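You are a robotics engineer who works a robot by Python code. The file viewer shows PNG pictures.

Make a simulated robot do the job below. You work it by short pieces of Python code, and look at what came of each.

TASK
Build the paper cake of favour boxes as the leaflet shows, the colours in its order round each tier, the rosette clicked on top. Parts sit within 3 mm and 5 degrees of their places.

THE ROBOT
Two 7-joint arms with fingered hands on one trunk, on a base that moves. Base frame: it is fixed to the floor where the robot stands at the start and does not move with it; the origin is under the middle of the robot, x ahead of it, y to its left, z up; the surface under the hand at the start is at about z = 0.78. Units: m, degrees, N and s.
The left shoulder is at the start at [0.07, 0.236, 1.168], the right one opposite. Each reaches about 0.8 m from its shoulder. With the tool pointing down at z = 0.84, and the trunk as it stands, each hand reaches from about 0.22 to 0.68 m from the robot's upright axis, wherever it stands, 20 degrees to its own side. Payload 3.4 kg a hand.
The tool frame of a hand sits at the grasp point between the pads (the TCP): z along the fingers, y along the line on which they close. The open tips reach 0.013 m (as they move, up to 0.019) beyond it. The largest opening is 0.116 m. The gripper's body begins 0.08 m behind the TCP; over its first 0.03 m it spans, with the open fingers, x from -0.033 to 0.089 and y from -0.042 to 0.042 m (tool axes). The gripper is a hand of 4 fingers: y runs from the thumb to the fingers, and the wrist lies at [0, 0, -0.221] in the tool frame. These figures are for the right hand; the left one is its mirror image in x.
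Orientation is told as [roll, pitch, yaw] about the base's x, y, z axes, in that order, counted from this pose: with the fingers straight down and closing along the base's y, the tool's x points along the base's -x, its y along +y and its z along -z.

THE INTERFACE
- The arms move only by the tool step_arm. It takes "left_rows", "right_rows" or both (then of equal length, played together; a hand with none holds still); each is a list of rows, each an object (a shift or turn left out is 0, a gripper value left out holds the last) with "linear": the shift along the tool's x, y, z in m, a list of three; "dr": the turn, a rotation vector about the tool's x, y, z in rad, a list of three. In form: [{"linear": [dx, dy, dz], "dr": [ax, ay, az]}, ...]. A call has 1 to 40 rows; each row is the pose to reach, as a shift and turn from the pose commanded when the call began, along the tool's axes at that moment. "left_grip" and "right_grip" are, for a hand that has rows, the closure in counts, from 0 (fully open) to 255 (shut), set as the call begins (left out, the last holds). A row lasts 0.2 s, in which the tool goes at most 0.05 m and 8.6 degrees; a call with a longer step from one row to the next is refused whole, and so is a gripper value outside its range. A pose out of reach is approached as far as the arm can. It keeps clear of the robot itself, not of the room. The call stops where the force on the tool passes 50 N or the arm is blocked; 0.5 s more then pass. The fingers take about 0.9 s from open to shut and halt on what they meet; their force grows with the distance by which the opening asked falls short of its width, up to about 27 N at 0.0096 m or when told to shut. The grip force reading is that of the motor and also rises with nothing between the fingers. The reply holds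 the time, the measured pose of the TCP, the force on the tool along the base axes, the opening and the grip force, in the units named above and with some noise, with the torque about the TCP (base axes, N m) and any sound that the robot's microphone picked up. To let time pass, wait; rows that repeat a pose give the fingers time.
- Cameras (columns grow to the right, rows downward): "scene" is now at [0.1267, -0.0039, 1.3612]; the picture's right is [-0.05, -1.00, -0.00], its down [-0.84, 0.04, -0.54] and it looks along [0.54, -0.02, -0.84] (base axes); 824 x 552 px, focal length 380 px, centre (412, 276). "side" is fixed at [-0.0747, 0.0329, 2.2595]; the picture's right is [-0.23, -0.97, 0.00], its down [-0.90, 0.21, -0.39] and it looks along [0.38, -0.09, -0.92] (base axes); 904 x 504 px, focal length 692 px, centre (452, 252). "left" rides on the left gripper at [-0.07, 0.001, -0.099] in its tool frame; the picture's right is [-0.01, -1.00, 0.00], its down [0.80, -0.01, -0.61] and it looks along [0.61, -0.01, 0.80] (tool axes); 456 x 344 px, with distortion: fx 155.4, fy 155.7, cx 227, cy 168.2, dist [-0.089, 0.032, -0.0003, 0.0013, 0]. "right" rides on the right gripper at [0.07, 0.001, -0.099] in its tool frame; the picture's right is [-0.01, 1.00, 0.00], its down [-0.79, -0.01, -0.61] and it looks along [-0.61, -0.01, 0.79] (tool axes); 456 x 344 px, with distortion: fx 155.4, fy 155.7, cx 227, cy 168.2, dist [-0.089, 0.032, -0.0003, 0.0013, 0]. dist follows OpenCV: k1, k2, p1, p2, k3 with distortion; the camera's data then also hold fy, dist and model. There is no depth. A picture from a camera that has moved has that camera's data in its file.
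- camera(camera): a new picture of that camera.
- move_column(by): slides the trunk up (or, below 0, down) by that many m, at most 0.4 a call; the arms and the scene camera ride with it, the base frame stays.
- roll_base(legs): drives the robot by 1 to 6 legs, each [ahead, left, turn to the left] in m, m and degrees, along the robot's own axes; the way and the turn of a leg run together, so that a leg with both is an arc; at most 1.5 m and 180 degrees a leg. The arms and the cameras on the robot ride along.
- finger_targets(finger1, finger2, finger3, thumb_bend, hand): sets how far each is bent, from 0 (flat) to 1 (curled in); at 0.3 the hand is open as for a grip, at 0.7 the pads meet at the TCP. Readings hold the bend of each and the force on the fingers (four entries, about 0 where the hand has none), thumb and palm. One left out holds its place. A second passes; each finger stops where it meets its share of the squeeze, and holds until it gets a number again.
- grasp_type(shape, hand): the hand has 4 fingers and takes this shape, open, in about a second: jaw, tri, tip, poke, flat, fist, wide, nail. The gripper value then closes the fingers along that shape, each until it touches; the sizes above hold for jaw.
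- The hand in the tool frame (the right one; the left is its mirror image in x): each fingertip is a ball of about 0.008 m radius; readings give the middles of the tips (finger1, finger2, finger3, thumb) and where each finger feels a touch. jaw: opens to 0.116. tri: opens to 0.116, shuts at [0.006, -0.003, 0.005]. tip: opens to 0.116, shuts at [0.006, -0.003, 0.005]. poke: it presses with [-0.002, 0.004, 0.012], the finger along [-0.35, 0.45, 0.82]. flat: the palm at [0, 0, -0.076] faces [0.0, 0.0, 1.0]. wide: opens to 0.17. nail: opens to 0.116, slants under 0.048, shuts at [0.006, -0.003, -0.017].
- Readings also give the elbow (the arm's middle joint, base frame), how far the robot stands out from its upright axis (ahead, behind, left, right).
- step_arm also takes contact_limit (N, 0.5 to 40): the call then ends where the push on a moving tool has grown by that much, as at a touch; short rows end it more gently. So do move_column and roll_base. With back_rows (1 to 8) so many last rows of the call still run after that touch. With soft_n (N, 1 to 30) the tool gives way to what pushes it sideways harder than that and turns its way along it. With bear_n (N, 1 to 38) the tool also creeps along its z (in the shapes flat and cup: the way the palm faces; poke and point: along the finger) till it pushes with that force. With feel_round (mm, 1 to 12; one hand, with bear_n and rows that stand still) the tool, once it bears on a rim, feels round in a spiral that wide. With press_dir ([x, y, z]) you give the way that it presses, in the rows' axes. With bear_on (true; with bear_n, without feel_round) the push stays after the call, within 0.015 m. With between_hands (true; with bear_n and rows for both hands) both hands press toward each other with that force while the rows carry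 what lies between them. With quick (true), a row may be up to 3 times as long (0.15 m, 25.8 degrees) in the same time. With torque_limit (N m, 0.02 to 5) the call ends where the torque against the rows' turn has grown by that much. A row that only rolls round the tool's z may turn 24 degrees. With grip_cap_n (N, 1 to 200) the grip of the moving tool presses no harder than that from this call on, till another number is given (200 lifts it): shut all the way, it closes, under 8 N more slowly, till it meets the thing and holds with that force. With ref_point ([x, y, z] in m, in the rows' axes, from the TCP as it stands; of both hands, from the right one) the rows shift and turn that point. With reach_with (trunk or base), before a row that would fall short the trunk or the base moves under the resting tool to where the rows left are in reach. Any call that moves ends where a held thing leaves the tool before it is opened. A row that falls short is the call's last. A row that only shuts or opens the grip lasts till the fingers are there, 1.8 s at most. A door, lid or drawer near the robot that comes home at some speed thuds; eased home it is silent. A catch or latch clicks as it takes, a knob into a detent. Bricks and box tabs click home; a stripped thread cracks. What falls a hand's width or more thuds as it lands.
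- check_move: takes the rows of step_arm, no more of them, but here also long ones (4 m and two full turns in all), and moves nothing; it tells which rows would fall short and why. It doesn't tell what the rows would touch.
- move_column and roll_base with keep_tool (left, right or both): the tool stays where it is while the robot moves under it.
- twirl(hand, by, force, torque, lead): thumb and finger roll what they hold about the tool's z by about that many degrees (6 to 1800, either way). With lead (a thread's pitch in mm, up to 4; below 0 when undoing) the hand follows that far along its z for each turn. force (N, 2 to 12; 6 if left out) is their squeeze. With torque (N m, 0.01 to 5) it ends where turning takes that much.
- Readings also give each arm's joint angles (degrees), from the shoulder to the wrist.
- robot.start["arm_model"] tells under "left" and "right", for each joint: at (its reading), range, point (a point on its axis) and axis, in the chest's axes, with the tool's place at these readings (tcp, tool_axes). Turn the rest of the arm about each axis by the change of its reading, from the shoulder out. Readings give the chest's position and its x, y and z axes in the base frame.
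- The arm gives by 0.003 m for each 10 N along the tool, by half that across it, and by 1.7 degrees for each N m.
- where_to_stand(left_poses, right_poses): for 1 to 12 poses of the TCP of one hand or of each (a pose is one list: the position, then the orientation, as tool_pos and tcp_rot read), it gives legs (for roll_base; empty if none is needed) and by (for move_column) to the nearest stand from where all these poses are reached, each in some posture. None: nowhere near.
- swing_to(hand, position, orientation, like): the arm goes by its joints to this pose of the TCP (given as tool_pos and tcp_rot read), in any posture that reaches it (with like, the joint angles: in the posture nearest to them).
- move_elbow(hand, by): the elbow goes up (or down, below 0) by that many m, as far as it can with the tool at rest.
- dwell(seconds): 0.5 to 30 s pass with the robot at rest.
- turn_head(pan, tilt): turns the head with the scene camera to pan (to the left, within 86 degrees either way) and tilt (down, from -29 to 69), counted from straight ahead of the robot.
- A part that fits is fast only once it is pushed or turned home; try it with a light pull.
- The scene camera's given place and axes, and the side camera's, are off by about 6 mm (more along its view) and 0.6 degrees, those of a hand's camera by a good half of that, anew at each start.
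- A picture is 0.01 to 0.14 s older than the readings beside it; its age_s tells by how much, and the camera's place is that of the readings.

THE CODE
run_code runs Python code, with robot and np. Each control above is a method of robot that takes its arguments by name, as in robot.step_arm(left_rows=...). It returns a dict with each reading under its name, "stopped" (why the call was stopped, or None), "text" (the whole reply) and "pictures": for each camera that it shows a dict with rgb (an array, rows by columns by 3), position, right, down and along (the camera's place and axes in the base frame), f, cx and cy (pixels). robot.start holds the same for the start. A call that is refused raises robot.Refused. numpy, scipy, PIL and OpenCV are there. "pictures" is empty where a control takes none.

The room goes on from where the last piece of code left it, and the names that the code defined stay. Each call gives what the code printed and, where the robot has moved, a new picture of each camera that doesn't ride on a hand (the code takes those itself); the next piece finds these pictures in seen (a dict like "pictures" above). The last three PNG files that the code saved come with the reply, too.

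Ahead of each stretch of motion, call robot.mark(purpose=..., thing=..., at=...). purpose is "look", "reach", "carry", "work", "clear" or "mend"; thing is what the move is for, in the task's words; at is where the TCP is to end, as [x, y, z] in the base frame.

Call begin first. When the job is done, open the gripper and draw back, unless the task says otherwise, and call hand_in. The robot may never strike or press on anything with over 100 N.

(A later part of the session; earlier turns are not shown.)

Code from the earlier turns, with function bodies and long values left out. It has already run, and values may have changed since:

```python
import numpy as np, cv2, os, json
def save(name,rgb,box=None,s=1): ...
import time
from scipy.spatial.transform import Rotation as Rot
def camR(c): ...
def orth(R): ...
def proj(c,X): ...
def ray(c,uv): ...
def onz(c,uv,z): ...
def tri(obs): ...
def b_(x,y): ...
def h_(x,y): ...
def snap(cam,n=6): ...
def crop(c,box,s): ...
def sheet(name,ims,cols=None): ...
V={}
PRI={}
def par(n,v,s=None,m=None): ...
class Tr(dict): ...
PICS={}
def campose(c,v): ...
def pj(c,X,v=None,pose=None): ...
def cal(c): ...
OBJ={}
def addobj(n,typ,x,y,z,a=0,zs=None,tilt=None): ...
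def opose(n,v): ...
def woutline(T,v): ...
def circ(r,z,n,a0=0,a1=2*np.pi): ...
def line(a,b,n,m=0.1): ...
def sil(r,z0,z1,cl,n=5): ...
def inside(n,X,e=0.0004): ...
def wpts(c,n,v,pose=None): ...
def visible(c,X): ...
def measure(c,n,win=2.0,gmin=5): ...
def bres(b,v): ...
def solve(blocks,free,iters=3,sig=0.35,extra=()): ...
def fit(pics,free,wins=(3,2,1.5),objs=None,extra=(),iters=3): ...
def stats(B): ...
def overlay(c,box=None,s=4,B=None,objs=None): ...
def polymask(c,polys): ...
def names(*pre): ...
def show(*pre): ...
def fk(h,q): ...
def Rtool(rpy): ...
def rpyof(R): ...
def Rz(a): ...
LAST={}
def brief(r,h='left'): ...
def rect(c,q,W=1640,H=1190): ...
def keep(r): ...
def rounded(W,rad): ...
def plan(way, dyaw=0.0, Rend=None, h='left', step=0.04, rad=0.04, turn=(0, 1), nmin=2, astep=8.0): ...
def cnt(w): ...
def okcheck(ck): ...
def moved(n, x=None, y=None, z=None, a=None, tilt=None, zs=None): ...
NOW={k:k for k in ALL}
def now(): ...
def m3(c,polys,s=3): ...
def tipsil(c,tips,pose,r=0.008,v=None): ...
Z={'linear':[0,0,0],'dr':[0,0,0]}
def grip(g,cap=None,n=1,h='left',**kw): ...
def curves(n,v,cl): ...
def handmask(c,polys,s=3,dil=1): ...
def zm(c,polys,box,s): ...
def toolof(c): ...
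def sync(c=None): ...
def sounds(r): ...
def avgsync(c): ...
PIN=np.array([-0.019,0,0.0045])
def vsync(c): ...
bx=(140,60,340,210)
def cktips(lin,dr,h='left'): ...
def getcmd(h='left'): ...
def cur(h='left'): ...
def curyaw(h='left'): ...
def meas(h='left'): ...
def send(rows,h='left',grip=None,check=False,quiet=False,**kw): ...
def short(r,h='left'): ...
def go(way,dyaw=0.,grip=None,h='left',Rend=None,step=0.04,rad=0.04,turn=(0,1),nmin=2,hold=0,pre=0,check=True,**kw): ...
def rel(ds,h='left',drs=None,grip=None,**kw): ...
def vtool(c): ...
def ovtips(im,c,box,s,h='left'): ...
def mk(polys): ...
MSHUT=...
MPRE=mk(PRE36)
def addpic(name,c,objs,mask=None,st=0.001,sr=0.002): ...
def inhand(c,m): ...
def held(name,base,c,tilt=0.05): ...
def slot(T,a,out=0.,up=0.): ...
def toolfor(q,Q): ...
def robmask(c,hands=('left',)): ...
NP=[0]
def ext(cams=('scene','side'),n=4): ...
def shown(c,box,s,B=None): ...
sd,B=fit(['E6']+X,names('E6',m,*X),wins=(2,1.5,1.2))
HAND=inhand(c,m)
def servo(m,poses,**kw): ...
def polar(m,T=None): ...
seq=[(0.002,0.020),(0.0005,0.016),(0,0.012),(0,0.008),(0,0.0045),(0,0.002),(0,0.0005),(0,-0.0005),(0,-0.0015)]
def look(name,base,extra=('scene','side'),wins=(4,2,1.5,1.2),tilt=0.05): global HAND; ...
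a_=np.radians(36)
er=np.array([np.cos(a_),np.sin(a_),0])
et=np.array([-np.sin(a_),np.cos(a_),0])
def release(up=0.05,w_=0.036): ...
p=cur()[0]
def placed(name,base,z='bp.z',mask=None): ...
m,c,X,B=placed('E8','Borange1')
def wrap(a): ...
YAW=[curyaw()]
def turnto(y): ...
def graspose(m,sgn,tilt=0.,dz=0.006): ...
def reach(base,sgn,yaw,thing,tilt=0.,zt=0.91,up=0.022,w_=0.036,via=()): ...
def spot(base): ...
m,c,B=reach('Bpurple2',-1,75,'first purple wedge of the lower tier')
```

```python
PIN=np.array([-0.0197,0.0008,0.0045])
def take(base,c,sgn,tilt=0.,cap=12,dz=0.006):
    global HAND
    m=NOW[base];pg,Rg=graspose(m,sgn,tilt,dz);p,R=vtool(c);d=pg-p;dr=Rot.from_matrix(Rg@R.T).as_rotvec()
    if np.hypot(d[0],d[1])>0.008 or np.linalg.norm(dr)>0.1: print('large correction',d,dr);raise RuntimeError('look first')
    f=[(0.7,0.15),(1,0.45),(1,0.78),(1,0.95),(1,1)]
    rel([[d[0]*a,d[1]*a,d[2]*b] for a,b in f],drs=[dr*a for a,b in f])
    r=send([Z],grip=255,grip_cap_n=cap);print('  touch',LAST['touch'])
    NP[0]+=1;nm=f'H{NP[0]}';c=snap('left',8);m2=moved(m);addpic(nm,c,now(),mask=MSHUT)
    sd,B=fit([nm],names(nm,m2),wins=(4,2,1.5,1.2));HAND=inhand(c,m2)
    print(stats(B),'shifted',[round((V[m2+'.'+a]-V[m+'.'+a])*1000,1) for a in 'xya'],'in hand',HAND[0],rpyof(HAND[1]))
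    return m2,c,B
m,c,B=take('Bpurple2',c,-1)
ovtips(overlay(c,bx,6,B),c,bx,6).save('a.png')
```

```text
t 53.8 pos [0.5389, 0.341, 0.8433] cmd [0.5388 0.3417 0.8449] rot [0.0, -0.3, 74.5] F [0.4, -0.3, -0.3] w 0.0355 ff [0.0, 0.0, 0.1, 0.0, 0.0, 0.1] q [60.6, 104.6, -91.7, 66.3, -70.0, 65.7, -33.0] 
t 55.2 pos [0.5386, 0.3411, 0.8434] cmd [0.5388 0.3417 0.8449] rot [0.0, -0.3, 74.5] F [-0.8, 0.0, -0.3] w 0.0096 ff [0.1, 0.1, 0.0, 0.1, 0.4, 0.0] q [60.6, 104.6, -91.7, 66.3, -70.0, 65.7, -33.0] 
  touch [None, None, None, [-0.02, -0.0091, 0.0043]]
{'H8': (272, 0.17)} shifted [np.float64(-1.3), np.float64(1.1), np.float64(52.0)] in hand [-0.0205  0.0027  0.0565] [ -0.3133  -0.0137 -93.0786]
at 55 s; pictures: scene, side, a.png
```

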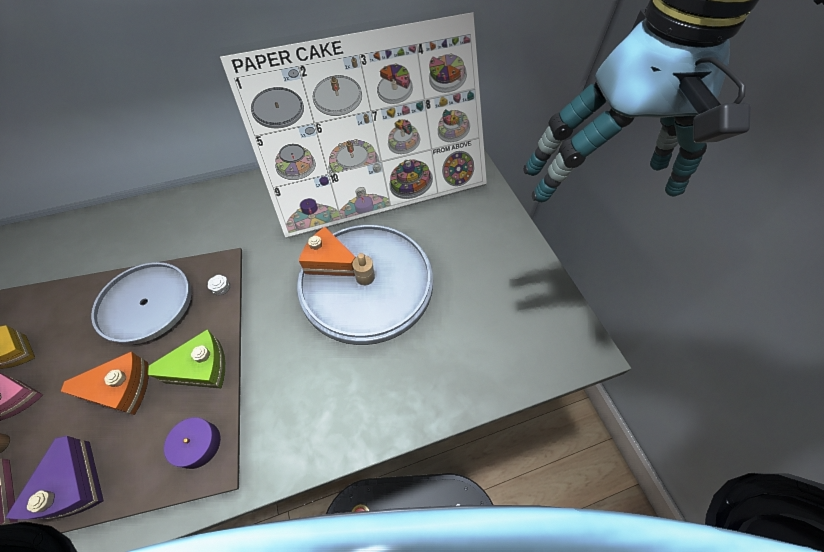

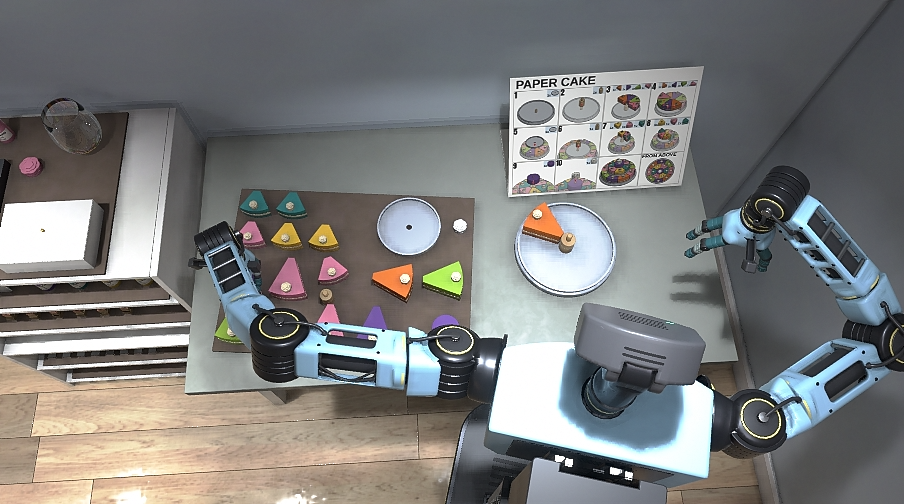

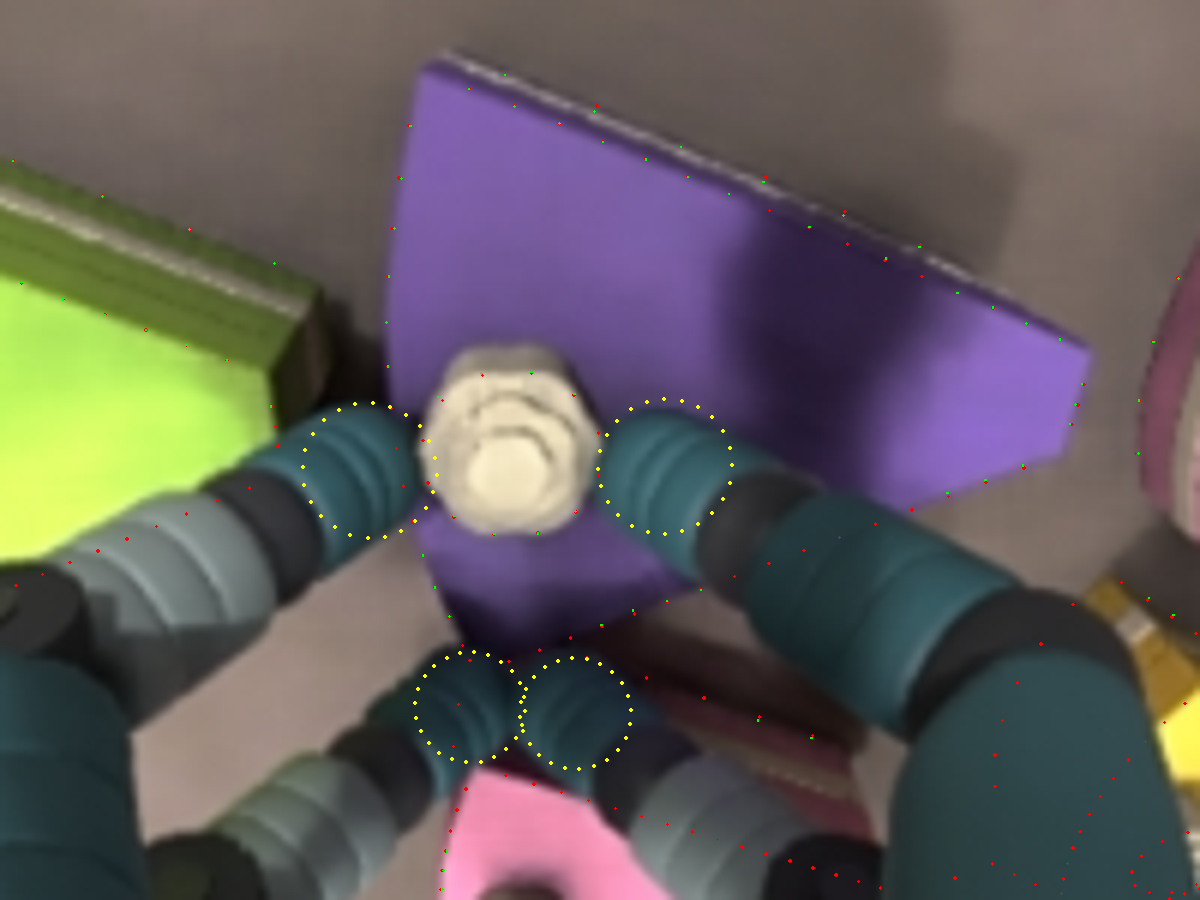

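```python
print(LAST['left_finger_force'],LAST['left_bend'],LAST['left_fingertips'])
r=rel([[0,0,-0.001]]*3,grip=255,grip_cap_n=16);print(LAST['touch'],LAST['left_finger_force'],LAST['left_bend'],LAST['left_fingertips'])
def regrip(base):
    global HAND
    m=NOW[base];NP[0]+=1;nm=f'H{NP[0]}';c=snap('left',8);m2=moved(m);addpic(nm,c,now(),mask=MSHUT)
    sd,B=fit([nm],names(nm,m2),wins=(4,2,1.5,1.2));HAND=inhand(c,m2)
    print(stats(B),'shifted',[round((V[m2+'.'+a]-V[m+'.'+a])*1000,1) for a in 'xya'],'in hand',HAND[0],rpyof(HAND[1]))
    return m2,c,B
m,c,B=regrip('Bpurple2')
ovtips(overlay(c,bx,6,B),c,bx,6).save('a.png')
```

```text
5.0 [0.62, 0.69, 0.71, 0.65] [[-0.0189, 0.0198, 0.0048], [0.0194, 0.0088, 0.0062], [0.0192, -0.0065, 0.0048], [-0.0194, -0.0157, 0.0055]]
t 56.5 pos [0.5388, 0.3422, 0.8435] cmd [0.5388 0.3417 0.8439] rot [0.0, -0.3, 74.5] F [0.1, 0.9, 0.1] w 0.0098 ff [8.5, 0.0, 0.0, 0.0, 8.6, 0.0] q [60.5, 104.4, -91.7, 66.1, -70.0, 65.6, -33.0] 
[[-0.0205, 0.0127, 0.0036], None, None, [-0.0201, -0.0085, 0.0044]] 11.3 [0.63, 0.71, 0.72, 0.66] [[-0.0188, 0.0181, 0.0034], [0.0194, 0.007, 0.0046], [0.0194, -0.0042, 0.0032], [-0.0194, -0.0127, 0.0034]]
{'H9': (272, 0.16)} shifted [np.float64(0.2), np.float64(0.3), np.float64(0.3)] in hand [-0.0211  0.0035  0.0556] [ -0.3451   0.0069 -93.0777]
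at 56 s; pictures: scene, side, a.png
```

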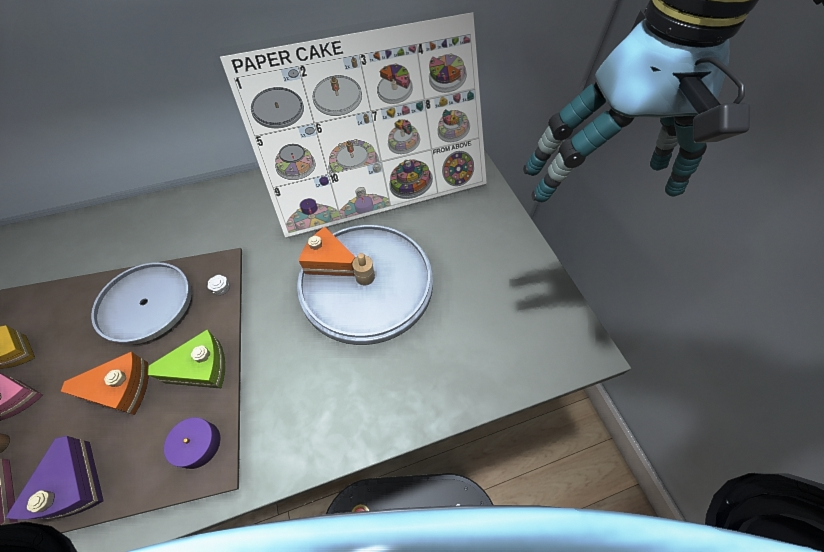

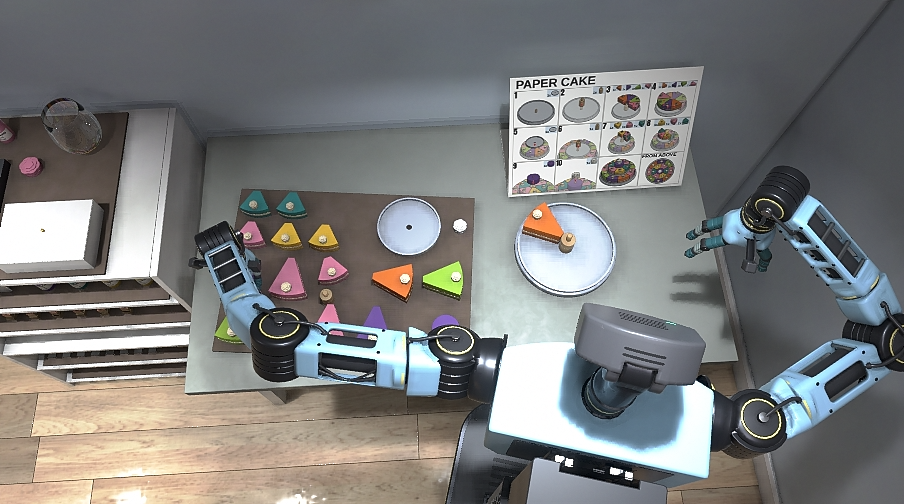

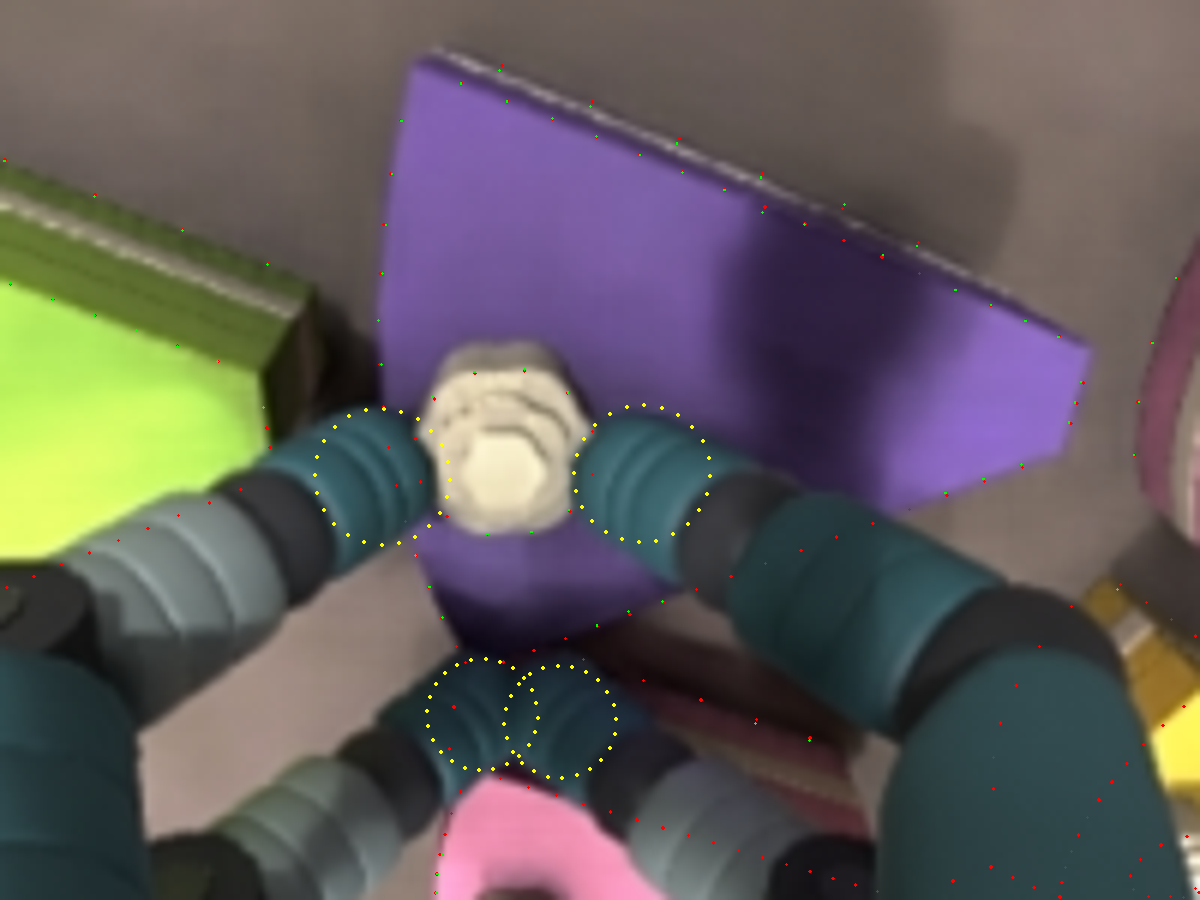

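```python
PIN=np.array([-0.0187,0.0022,0.0045])
def carry(base,a,yaw,thing,zt=0.935,out=0.009,up=0.022,droop=1.2,turn=(0.1,0.82),via=(),cap=None,T=None):
    global HAND
    T=OBJ[NOW[base]]['typ'];p0=cur()[0]
    g=np.array([0,0,0.05]);Rd=Rot.from_rotvec([0,-np.radians(droop),0]).as_matrix()
    HAND=(HAND[0]+HAND[1]@(g-Rd@g),HAND[1]@Rd)
    pt,Rt=toolfor(*slot(T,a,out,up));ph=toolfor(*slot(T,a,out+0.004,up))[0];pf=toolfor(*slot(T,a))[0]
    robot.mark(purpose='carry',thing=thing,at=[float(x) for x in pf])
    y=yaw+wrap(rpyof(Rt)[2]-yaw);kw={'grip_cap_n':cap} if cap else {}
    r=go([[p0[0],p0[1],zt],*via,[ph[0],ph[1],zt],[ph[0],ph[1],pt[2]+0.025],pt],dyaw=turnto(y),Rend=Rt,rad=0.04,turn=turn,**kw);YAW[0]=y
    NP[0]+=1
    return look(f'H{NP[0]}',base)
m,c,X,B=carry('Bpurple2',-9,-99,'first purple wedge to the lower tier',cap=13)
overlay(c,None,3,B).save('a.png')
```

```text
t 63.7 pos [0.5861, -0.361, 0.8724] cmd [ 0.5874 -0.3615  0.8731] rot [-1.0, -0.6, -102.1] F [-0.2, 0.2, 0.3] w 0.0096 ff [10.5, 0.1, 0.0, 0.0, 10.9, 0.0] q [74.1, 19.2, -75.6, 65.3, -106.2, 91.6, -123.0] 
{'H10': (179, 0.21), 'X11sc': (396, 0.16), 'X12si': (821, 0.11)} sd [np.float64(0.2), np.float64(0.3), np.float64(0.3), np.float64(2.0), np.float64(7.4), np.float64(4.6)]
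  tool [ 0.5866 -0.3601  0.8731] in hand [-0.0222  0.0032  0.0558] [ -0.3679   0.2978 -92.1314]
   Bpurple2#4: arc 112.6 ang -9.02 yaw -10.10 dz 22.0 tilt(out up,ccw up) -1.4 -0.2
at 64 s; pictures: scene, side, a.png
```

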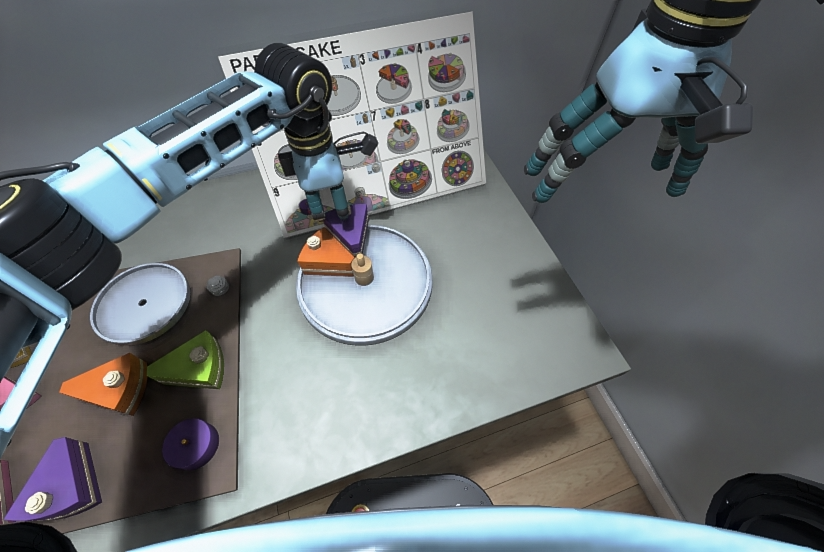

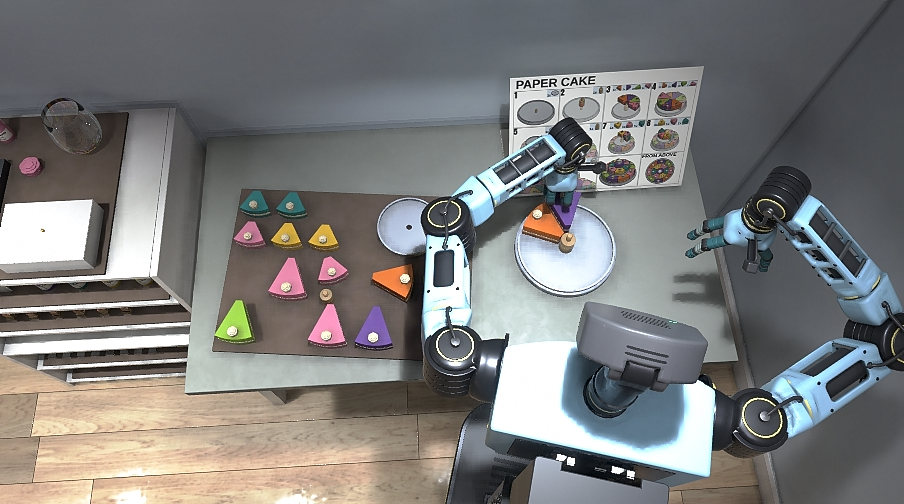

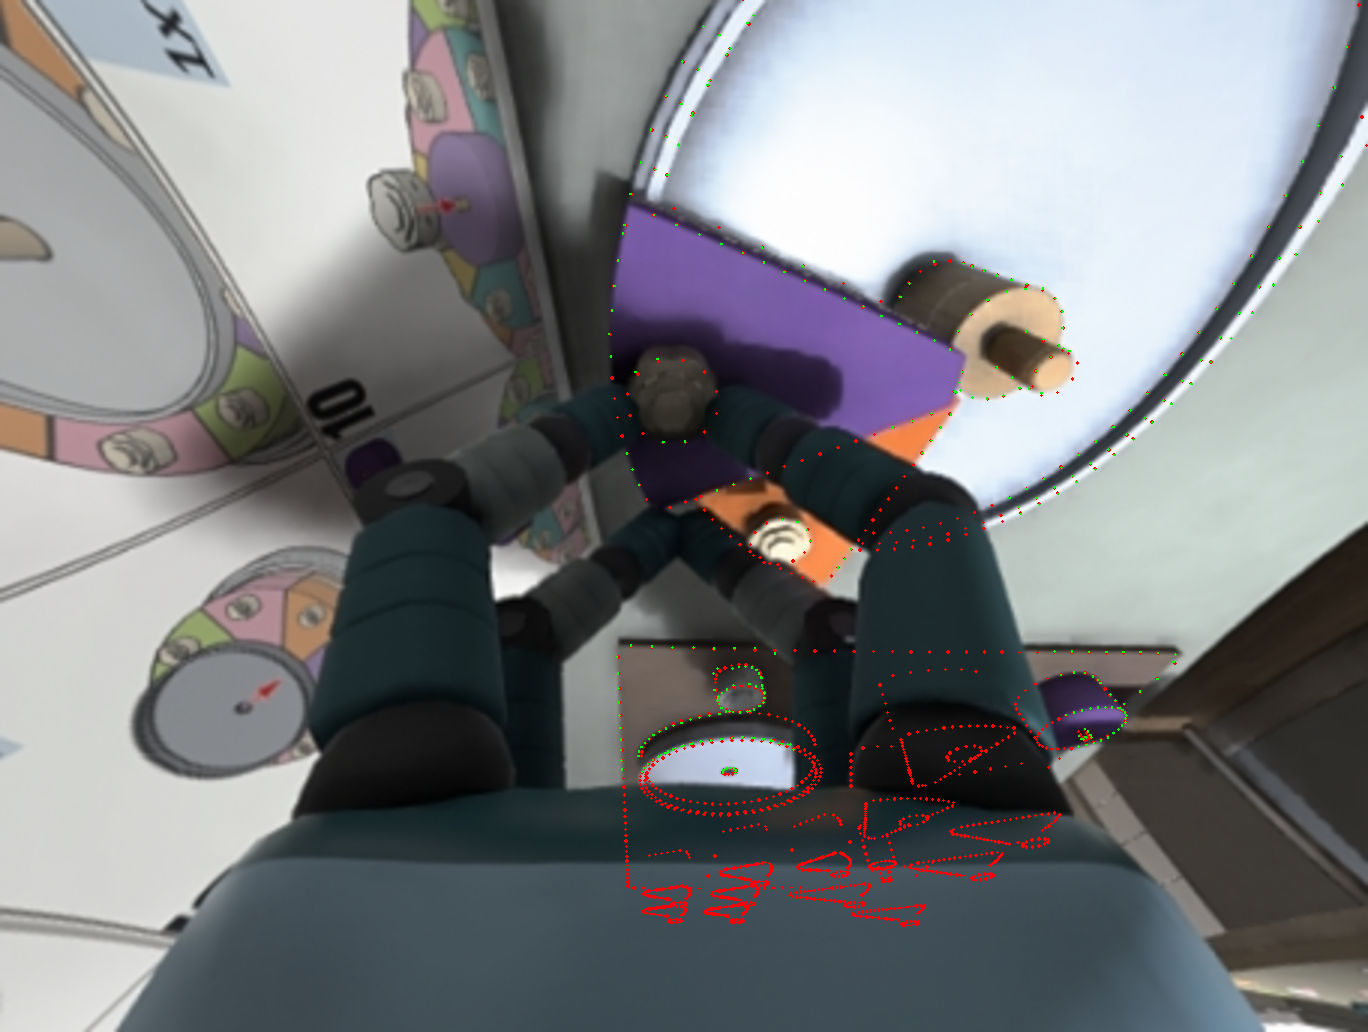

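```python
def seat(m,a,seq=None,rim=0.008,limit=2.5,dout=0.):
    T=OBJ[m]['typ'];q,Q=opose(m,V);roll=np.arcsin(Q[2,1])*0.7;Rr=Rot.from_rotvec([roll,0,0]).as_matrix();g=np.array([0,0,0.03])
    q0,Q0=slot(T,a);o0=(q-q0)@Q0[:,0];u0=q[2]-q0[2]
    seq=seq or [(o0*0.72,u0-0.003),(o0*0.42,u0-0.006),(o0*0.15,0.0135),(0,0.012),(0,0.010),(0,0.007),(0,0.004),(0,0.0018),(0,0.0003),(0,-0.0007)]
    poses=[]
    for o,u in seq:
        qd,Qd=slot(T,a,o+dout,u);poses.append((qd+Qd@(g-Rr@g),Qd@Rr))
    return servo(m,poses,contact_limit=limit)
r=seat(m,-9)
NP[0]+=1;m,c,X,B=look(f'H{NP[0]}','Bpurple2')
overlay(c,(130,0,456,230),4,B).save('a.png')
```

```text
t 66.7 pos [0.5803, -0.3593, 0.8516] cmd [ 0.5791 -0.3604  0.8508] rot [-0.1, -0.4, -101.2] F [0.2, -1.1, 1.0] w 0.0096 ff [10.9, 0.1, 0.1, 0.1, 11.2, 0.0] q [71.8, 20.3, -76.9, 68.3, -108.0, 89.2, -119.9] STOP stopped in row 10 (left hand): the force on the tool changed by as much as was asked; the 
{'H13': (147, 0.23), 'X14sc': (375, 0.16), 'X15si': (813, 0.11)} sd [np.float64(0.2), np.float64(0.4), np.float64(0.4), np.float64(2.0), np.float64(8.4), np.float64(6.1)]
  tool [ 0.5786 -0.3579  0.8513] in hand [-0.0221  0.0037  0.0551] [ -0.5606  -0.6761 -92.1045]
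   Bpurple2#5: arc 106.3 ang -8.28 yaw -9.16 dz 0.8 tilt(out up,ccw up) 0.7 0.2
at 67 s; pictures: scene, side, a.png
```

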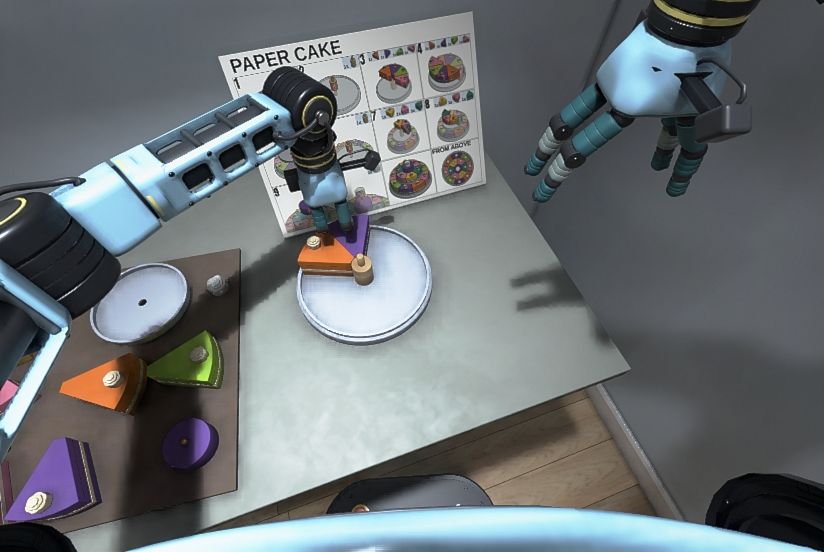

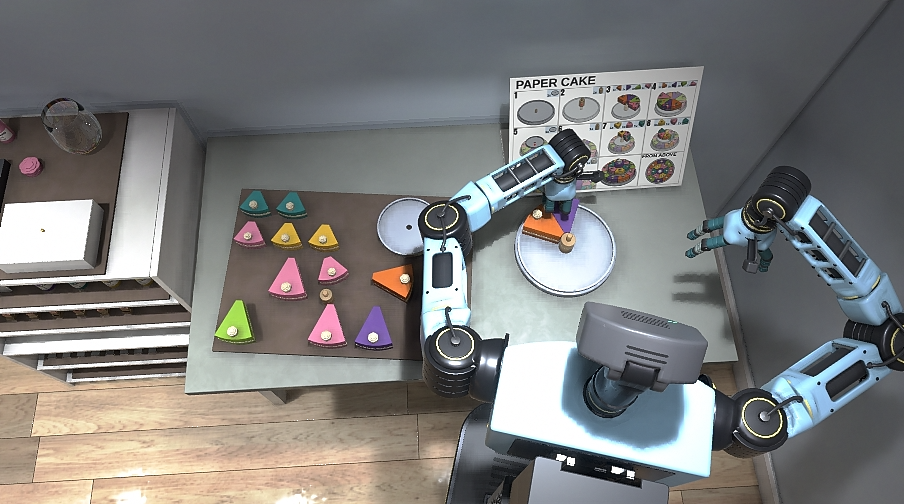

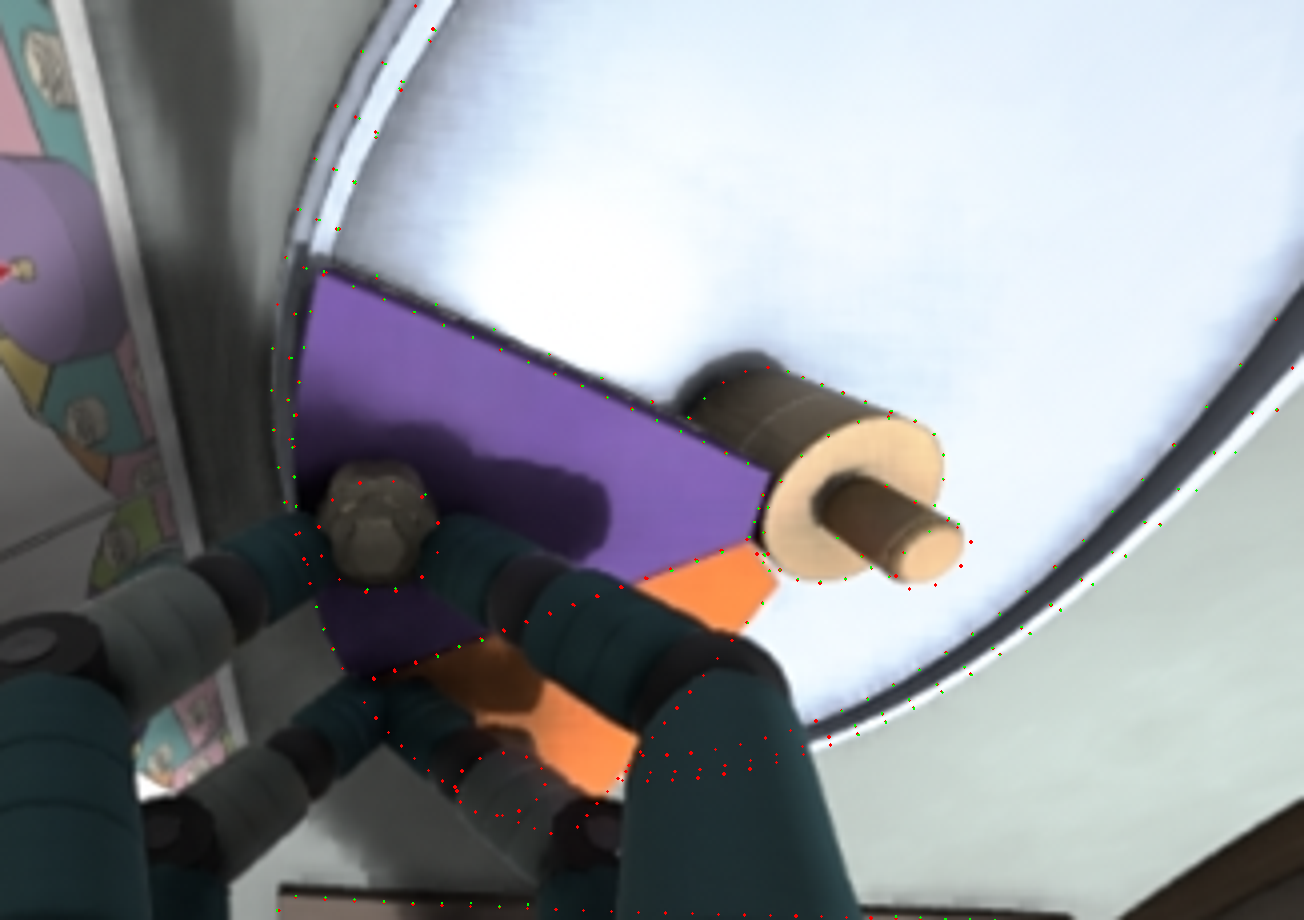

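```python
t0=time.time()
def glob(pics=None,wins=(1.5,1.2),iters=2):
    global sd
    pics=pics or [p for p in PICS if PICS[p]['mask'] is not None and PICS[p]['objs']]
    FREE=[k for k in PRI if not k.startswith('pt_')]
    sd,B=fit(pics,FREE,wins=wins,iters=iters);return B
PRI['colF#3.tx']=(0,0.003);PRI['colF#3.ty']=(0,0.003)
pics=[p for p in PICS if PICS[p]['mask'] is not None and (PICS[p]['cam']!='side' or p in('Aside','Bside','E1d',X[1]))]
B=glob(pics);print(time.time()-t0,stats(B))
show('B','S');show('bp','colF','colF#3');show('left');print(V['mat.z'])
for n in['Borange1#5','Bpurple2#4','Bpurple2#5']: print(polar(n))
overlay(c,(130,0,456,230),4,B).save('a.png')
```

```text
60.49425482749939 {'Ascene': (1004, 0.13), 'Aside': (650, 0.12), 'Aleft': (630, 0.14), 'Aright': (673, 0.18), 'Bscene': (499, 0.11), 'Bside': (685, 0.13), 'Bright': (95, 0.21), 'C1': (369, 0.21), 'C1s': (504, 0.12), 'C2': (239, 0.29), 'D1': (203, 0.25), 'D1s': (375, 0.14), 'D2': (149, 0.18), 'E1': (364, 0.18), 'E1s': (507, 0.11), 'E1d': (882, 0.13), 'E2': (327, 0.18), 'E3': (296, 0.25), 'E4': (268, 0.23), 'E5': (297, 0.19), 'E6': (390, 0.23), 'X1sc': (436, 0.16), 'E7': (308, 0.23), 'X3sc': (427, 0.15), 'E8': (475, 0.22), 'X5sc': (449, 0.16), 'H7': (319, 0.13), 'H8': (273, 0.12), 'H9': (274, 0.13), 'H10': (179, 0.18), 'X11sc': (396, 0.16), 'H13': (148, 0.19), 'X14sc': (376, 0.14), 'X15si': (811, 0.12)}
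{'B.R': (105.2, 0.6), 'B.r0': (17.0, 0.6), 'B.h': (41.8, 0.1), 'B.rk': (89.8, 0.6), 'B.kr': (10.7, 0.1), 'B.kh': (10.4, 0.1), 'B.g': (0.2, 0.2), 'B.dal': (1.2, 0.4), 'S.R': (67.7, 0.5), 'S.r0': (13.8, 0.5), 'S.h': (35.8, 0.1), 'S.rk': (54.2, 0.6), 'S.kr': (8.7, 0.1), 'S.kh': (10.1, 0.1), 'S.g': (-0.1, 0.3), 'S.dal': (-0.4, 0.9)}
{'colF.r': (16.5, 0.0), 'colF.h': (42.7, 0.1), 'colF.pr': (5.7, 0.1), 'colF.ph': (22.1, 0.2), 'colF.x': (685.7, 0.5), 'colF.y': (125.9, 0.5), 'bp.ro': (111.6, 0.1), 'bp.ri': (107.4, 0.1), 'bp.h': (7.9, 0.1), 'bp.pr': (5.8, 0.1), 'bp.ph': (23.4, 0.4), 'bp.x': (488.1, 0.5), 'bp.y': (-368.4, 0.5), 'bp.z': (795.9, 1.0), 'bp.rb': (116.5, 0.1), 'colF#3.x': (488.6, 0.5), 'colF#3.y': (-368.4, 0.5), 'colF#3.z': (796.2, 1.0), 'colF#3.tx': (-0.4, 1.8), 'colF#3.ty': (-1.3, 2.2)}
{'left.tx': (0.8, 0.5), 'left.rx': (-6.5, 0.7), 'left.ty': (-0.3, 0.7), 'left.ry': (5.4, 0.9), 'left.tz': (2.0, 0.9), 'left.rz': (-0.8, 1.0), 'left.f': (-0.8, 0.6), 'left.cx': (170.0, 57.7), 'left.cy': (161.0, 93.6)}
0.788007939563431
Borange1#5: arc 106.6 ang 35.98 yaw 36.13 dz 0.0 tilt(out up,ccw up) 0.0 0.0
Bpurple2#4: arc 112.7 ang -9.09 yaw -10.14 dz 21.7 tilt(out up,ccw up) -1.3 -0.4
Bpurple2#5: arc 106.3 ang -8.29 yaw -9.15 dz 0.4 tilt(out up,ccw up) 0.5 0.2
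at 67 s; pictures: a.png
```

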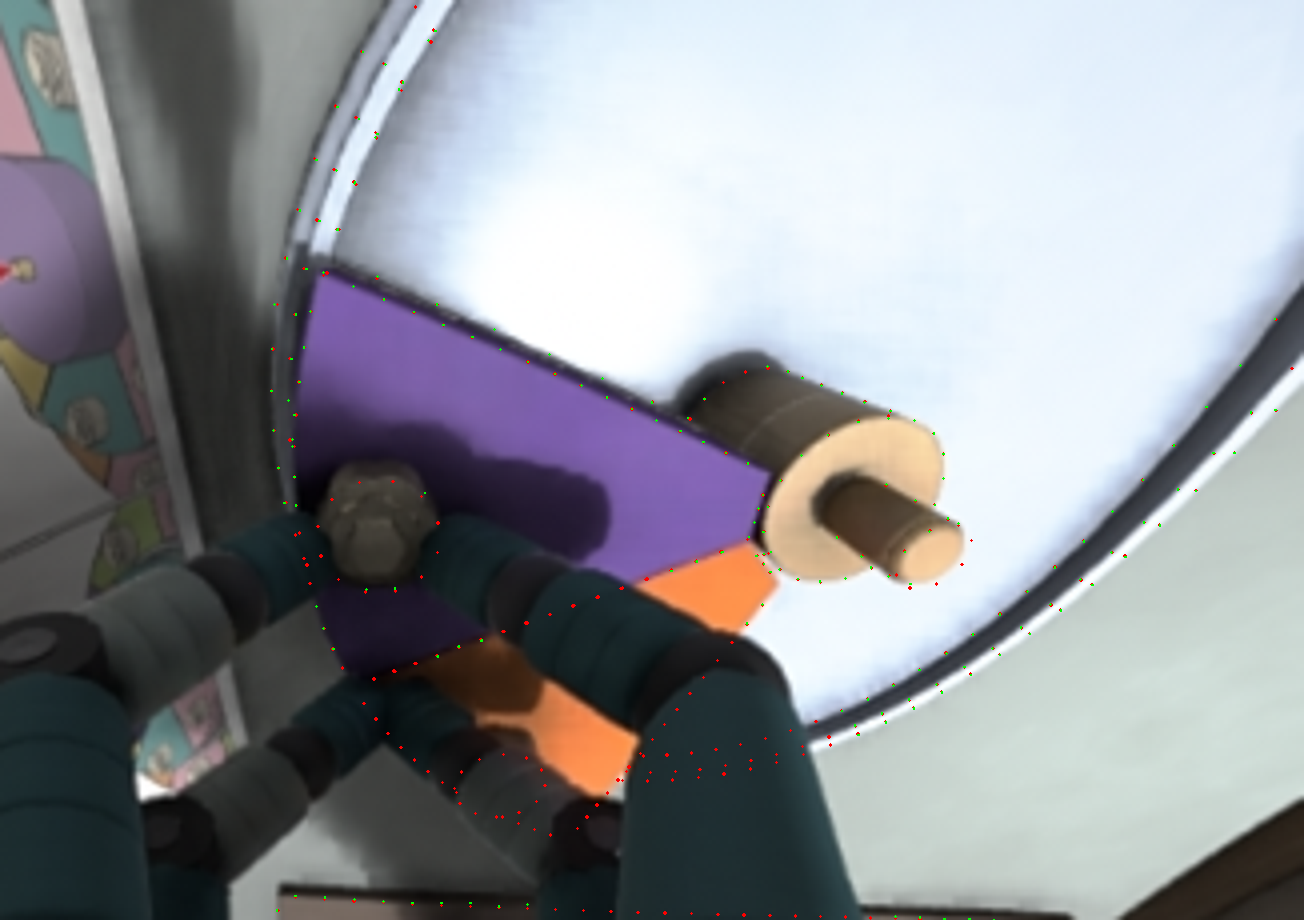

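```python
def letgo(base,thing,z='bp.z',up=0.05):
    p=cur()[0];robot.mark(purpose='clear',thing=thing,at=[float(p[0]),float(p[1]),float(p[2]+up)])
    r=release(up);NP[0]+=1
    return placed(f'H{NP[0]}',base,z)
m,c,X,B=letgo('Bpurple2','first purple wedge')
def tier(bases,pics=None):
    # measure the placed wedges anew, each free
    global sd
    X=pics or ext(n=6);ms=[moved(NOW[b]) for b in bases]
    for p in X: PICS[p]['objs']=now()
    sd,B=fit(X,names(*ms,*X),wins=(2.5,1.5,1.2))
    for m in ms: print('  ',polar(m))
    return X,B
DONE=['Borange1','Bpurple2']
im1=overlay(c,(130,0,400,220),4,B)
m,c,B=reach('Bgreen2',1,-11,'first green wedge of the lower tier',tilt=3)
sheet('a.png',[im1,overlay(c,(100,0,370,220),4,B)])
```

```text
t 69.4 pos [0.5784, -0.3603, 0.9008] cmd [ 0.5791 -0.3604  0.9008] rot [-0.1, -0.4, -101.2] F [-0.2, 0.5, -0.8] w 0.0358 ff [0.0, 0.0, 0.0, 0.0, 0.1, 0.0] q [76.2, 21.1, -75.0, 70.8, -105.3, 94.4, -118.6] 
{'H16': (273, 0.28), 'X17sc': (435, 0.15), 'X18si': (803, 0.12)}
Bpurple2#6: arc 106.3 ang -8.30 yaw -9.16 dz 0.0 tilt(out up,ccw up) 0.0 0.0
t 73.7 pos [0.4403, -0.1008, 0.8673] cmd [ 0.4397 -0.1002  0.8668] rot [0.0, 3.0, -11.1] F [0.0, -0.6, 0.8] w 0.0358 ff [0.1, 0.0, 0.1, 0.0, 0.0, 0.0] q [52.8, 82.1, -67.7, 135.1, -101.2, 84.3, -23.3] 
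{'H19': (176, 0.2)} points on it 53 moved by [np.float64(0.3), np.float64(0.1), np.float64(2.0)] tool-cmd [ 0.5749 -0.0672  0.5313]
at 74 s; pictures: scene, side
```

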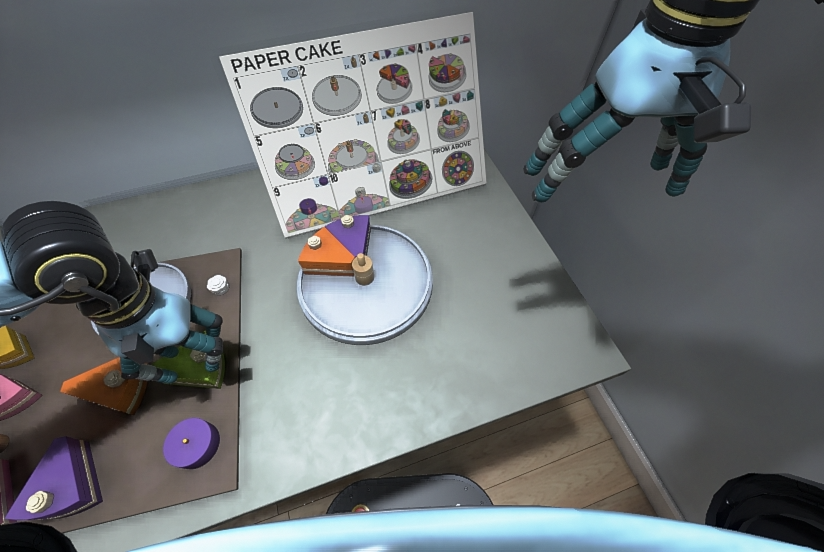

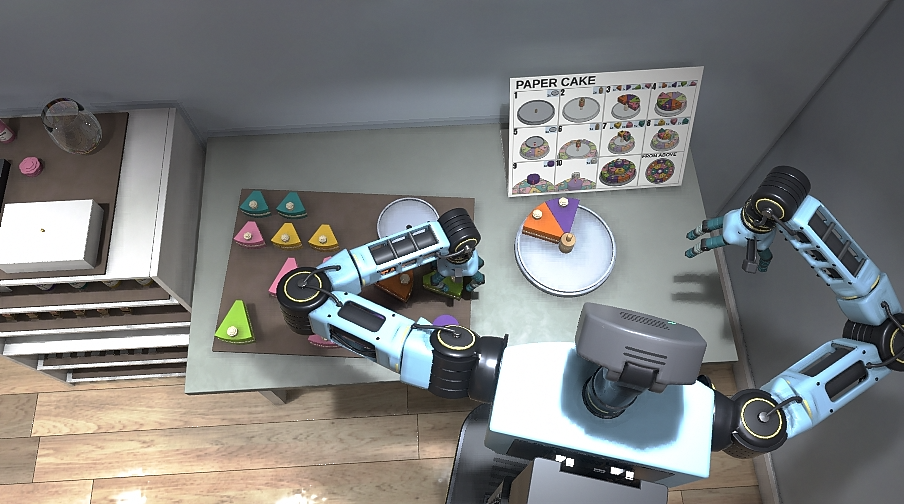

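```python
def take(base,c,sgn,tilt=0.,cap=14,dz=0.0056,n=5):
    m=NOW[base];pg,Rg=graspose(m,sgn,tilt,dz);p,R=vtool(c);d=pg-p;dr=Rot.from_matrix(Rg@R.T).as_rotvec()
    if np.hypot(d[0],d[1])>0.008 or np.linalg.norm(dr)>0.1: print('large correction',d,dr);raise RuntimeError('look first')
    f=[(0.7,0.15),(1,0.45),(1,0.78),(1,0.95),(1,1)]
    rel([[d[0]*a,d[1]*a,d[2]*b] for a,b in f],drs=[dr*a for a,b in f])
    r=send([Z]*n,grip=255,grip_cap_n=cap);print('  touch',LAST['touch'],LAST['left_finger_force'],LAST['left_fingertips'])
    return regrip(base)
m,c,B=take('Bgreen2',c,1,tilt=3)
ovtips(overlay(c,bx,6,B),c,bx,6).save('b.png')
```

```text
t 75.0 pos [0.4394, -0.1006, 0.8447] cmd [ 0.4394 -0.1     0.8438] rot [0.1, 3.0, -11.1] F [-0.3, 1.1, 1.5] w 0.0358 ff [1.5, 0.0, 0.0, 0.0, 0.1, 0.1] q [50.2, 81.0, -69.6, 133.6, -104.8, 81.6, -23.3] 
t 77.1 pos [0.4394, -0.1004, 0.8444] cmd [ 0.4394 -0.1     0.8438] rot [0.1, 3.0, -11.1] F [0.4, 0.2, 0.1] w 0.0108 ff [13.7, 0.1, 0.1, 0.1, 12.4, 0.0] q [50.2, 81.0, -69.6, 133.6, -105.0, 81.6, -23.3] 
  touch [[-0.0192, 0.0134, 0.0051], None, None, [-0.0181, -0.0097, 0.0036]] 13.3 [[-0.0187, 0.0171, 0.0043], [0.0193, 0.006, 0.0044], [0.0185, -0.0049, 0.0035], [-0.0184, -0.0146, 0.0038]]
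{'H20': (130, 0.21)} shifted [np.float64(-0.0), np.float64(-0.2), np.float64(-6.1)] in hand [-0.0215  0.0016  0.0553] [-2.936  -0.1524 90.1339]
at 77 s; pictures: scene, side, b.png
```

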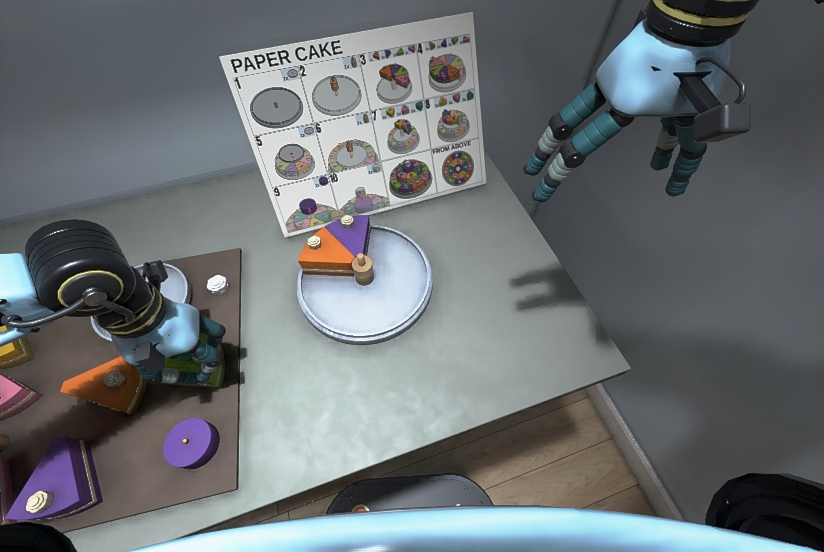

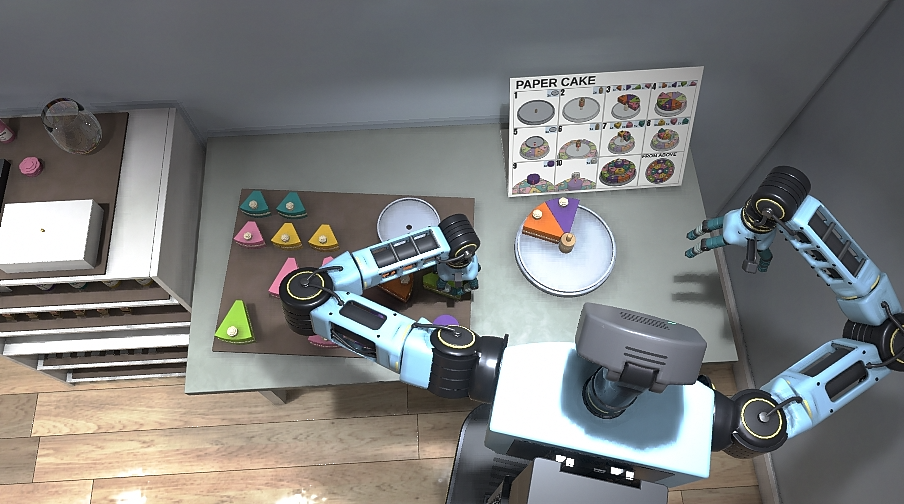

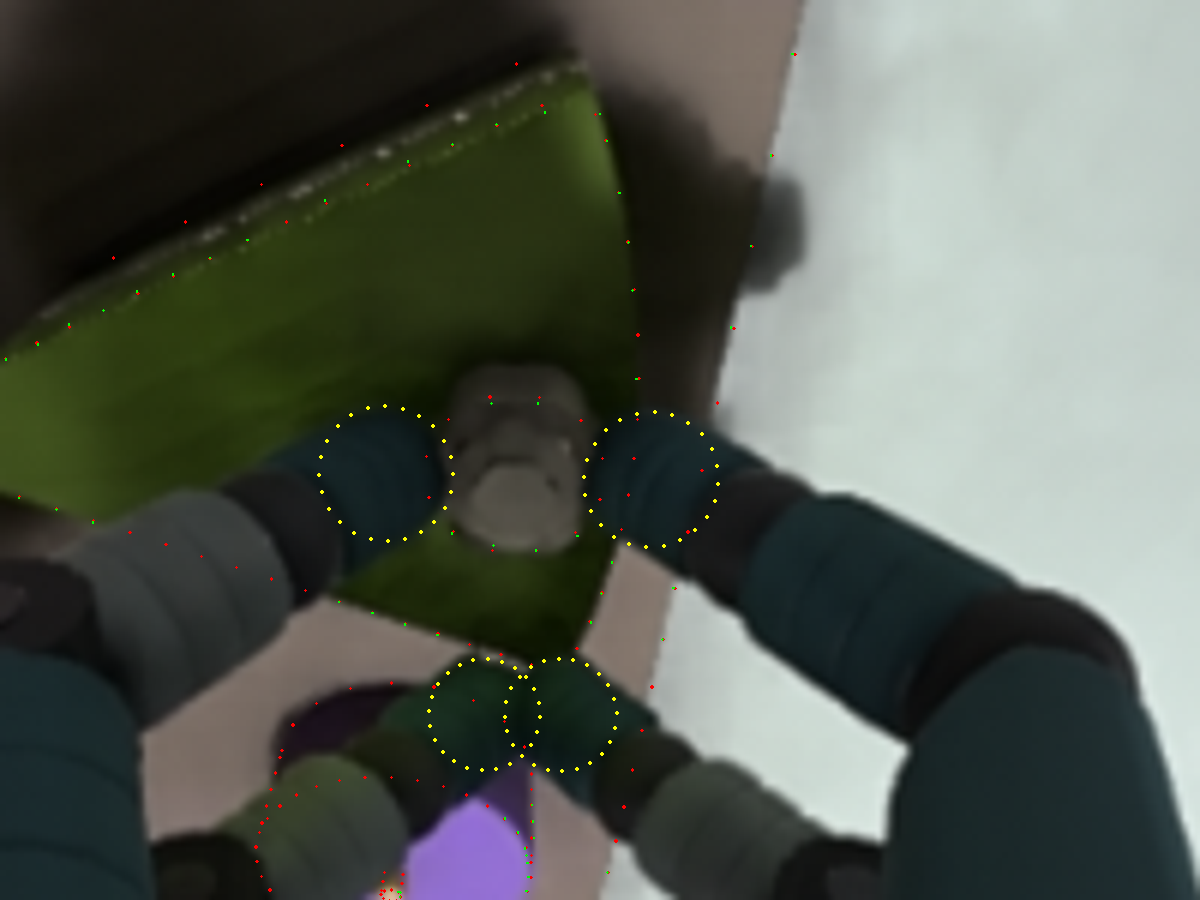

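```python
m,c,X,B=carry('Bgreen2',-54,36,'first green wedge to the lower tier',droop=0.2,cap=12,zt=0.93)
overlay(c,None,3,B).save('a.png')
```

```text
t 80.6 pos [0.5327, -0.4614, 0.8739] cmd [ 0.5326 -0.4614  0.8742] rot [0.4, 3.0, 36.4] F [-0.5, 0.0, -0.6] w 0.0111 ff [11.6, 0.1, 0.0, 0.1, 11.4, 0.1] q [74.7, -1.0, -73.7, 48.4, -109.5, 91.1, 18.3] 
{'H21': (139, 0.19), 'X22sc': (211, 0.19), 'X23si': (801, 0.12)} sd [np.float64(0.5), np.float64(0.2), np.float64(0.4), np.float64(3.2), np.float64(5.5), np.float64(10.1)]
  tool [ 0.5326 -0.4619  0.874 ] in hand [-0.0219  0.0007  0.0548] [-3.4245 -1.0604 89.9785]
   Bgreen2#3: arc 115.9 ang -53.96 yaw -53.76 dz 22.2 tilt(out up,ccw up) 0.6 0.5
at 81 s; pictures: scene, side, a.png
```

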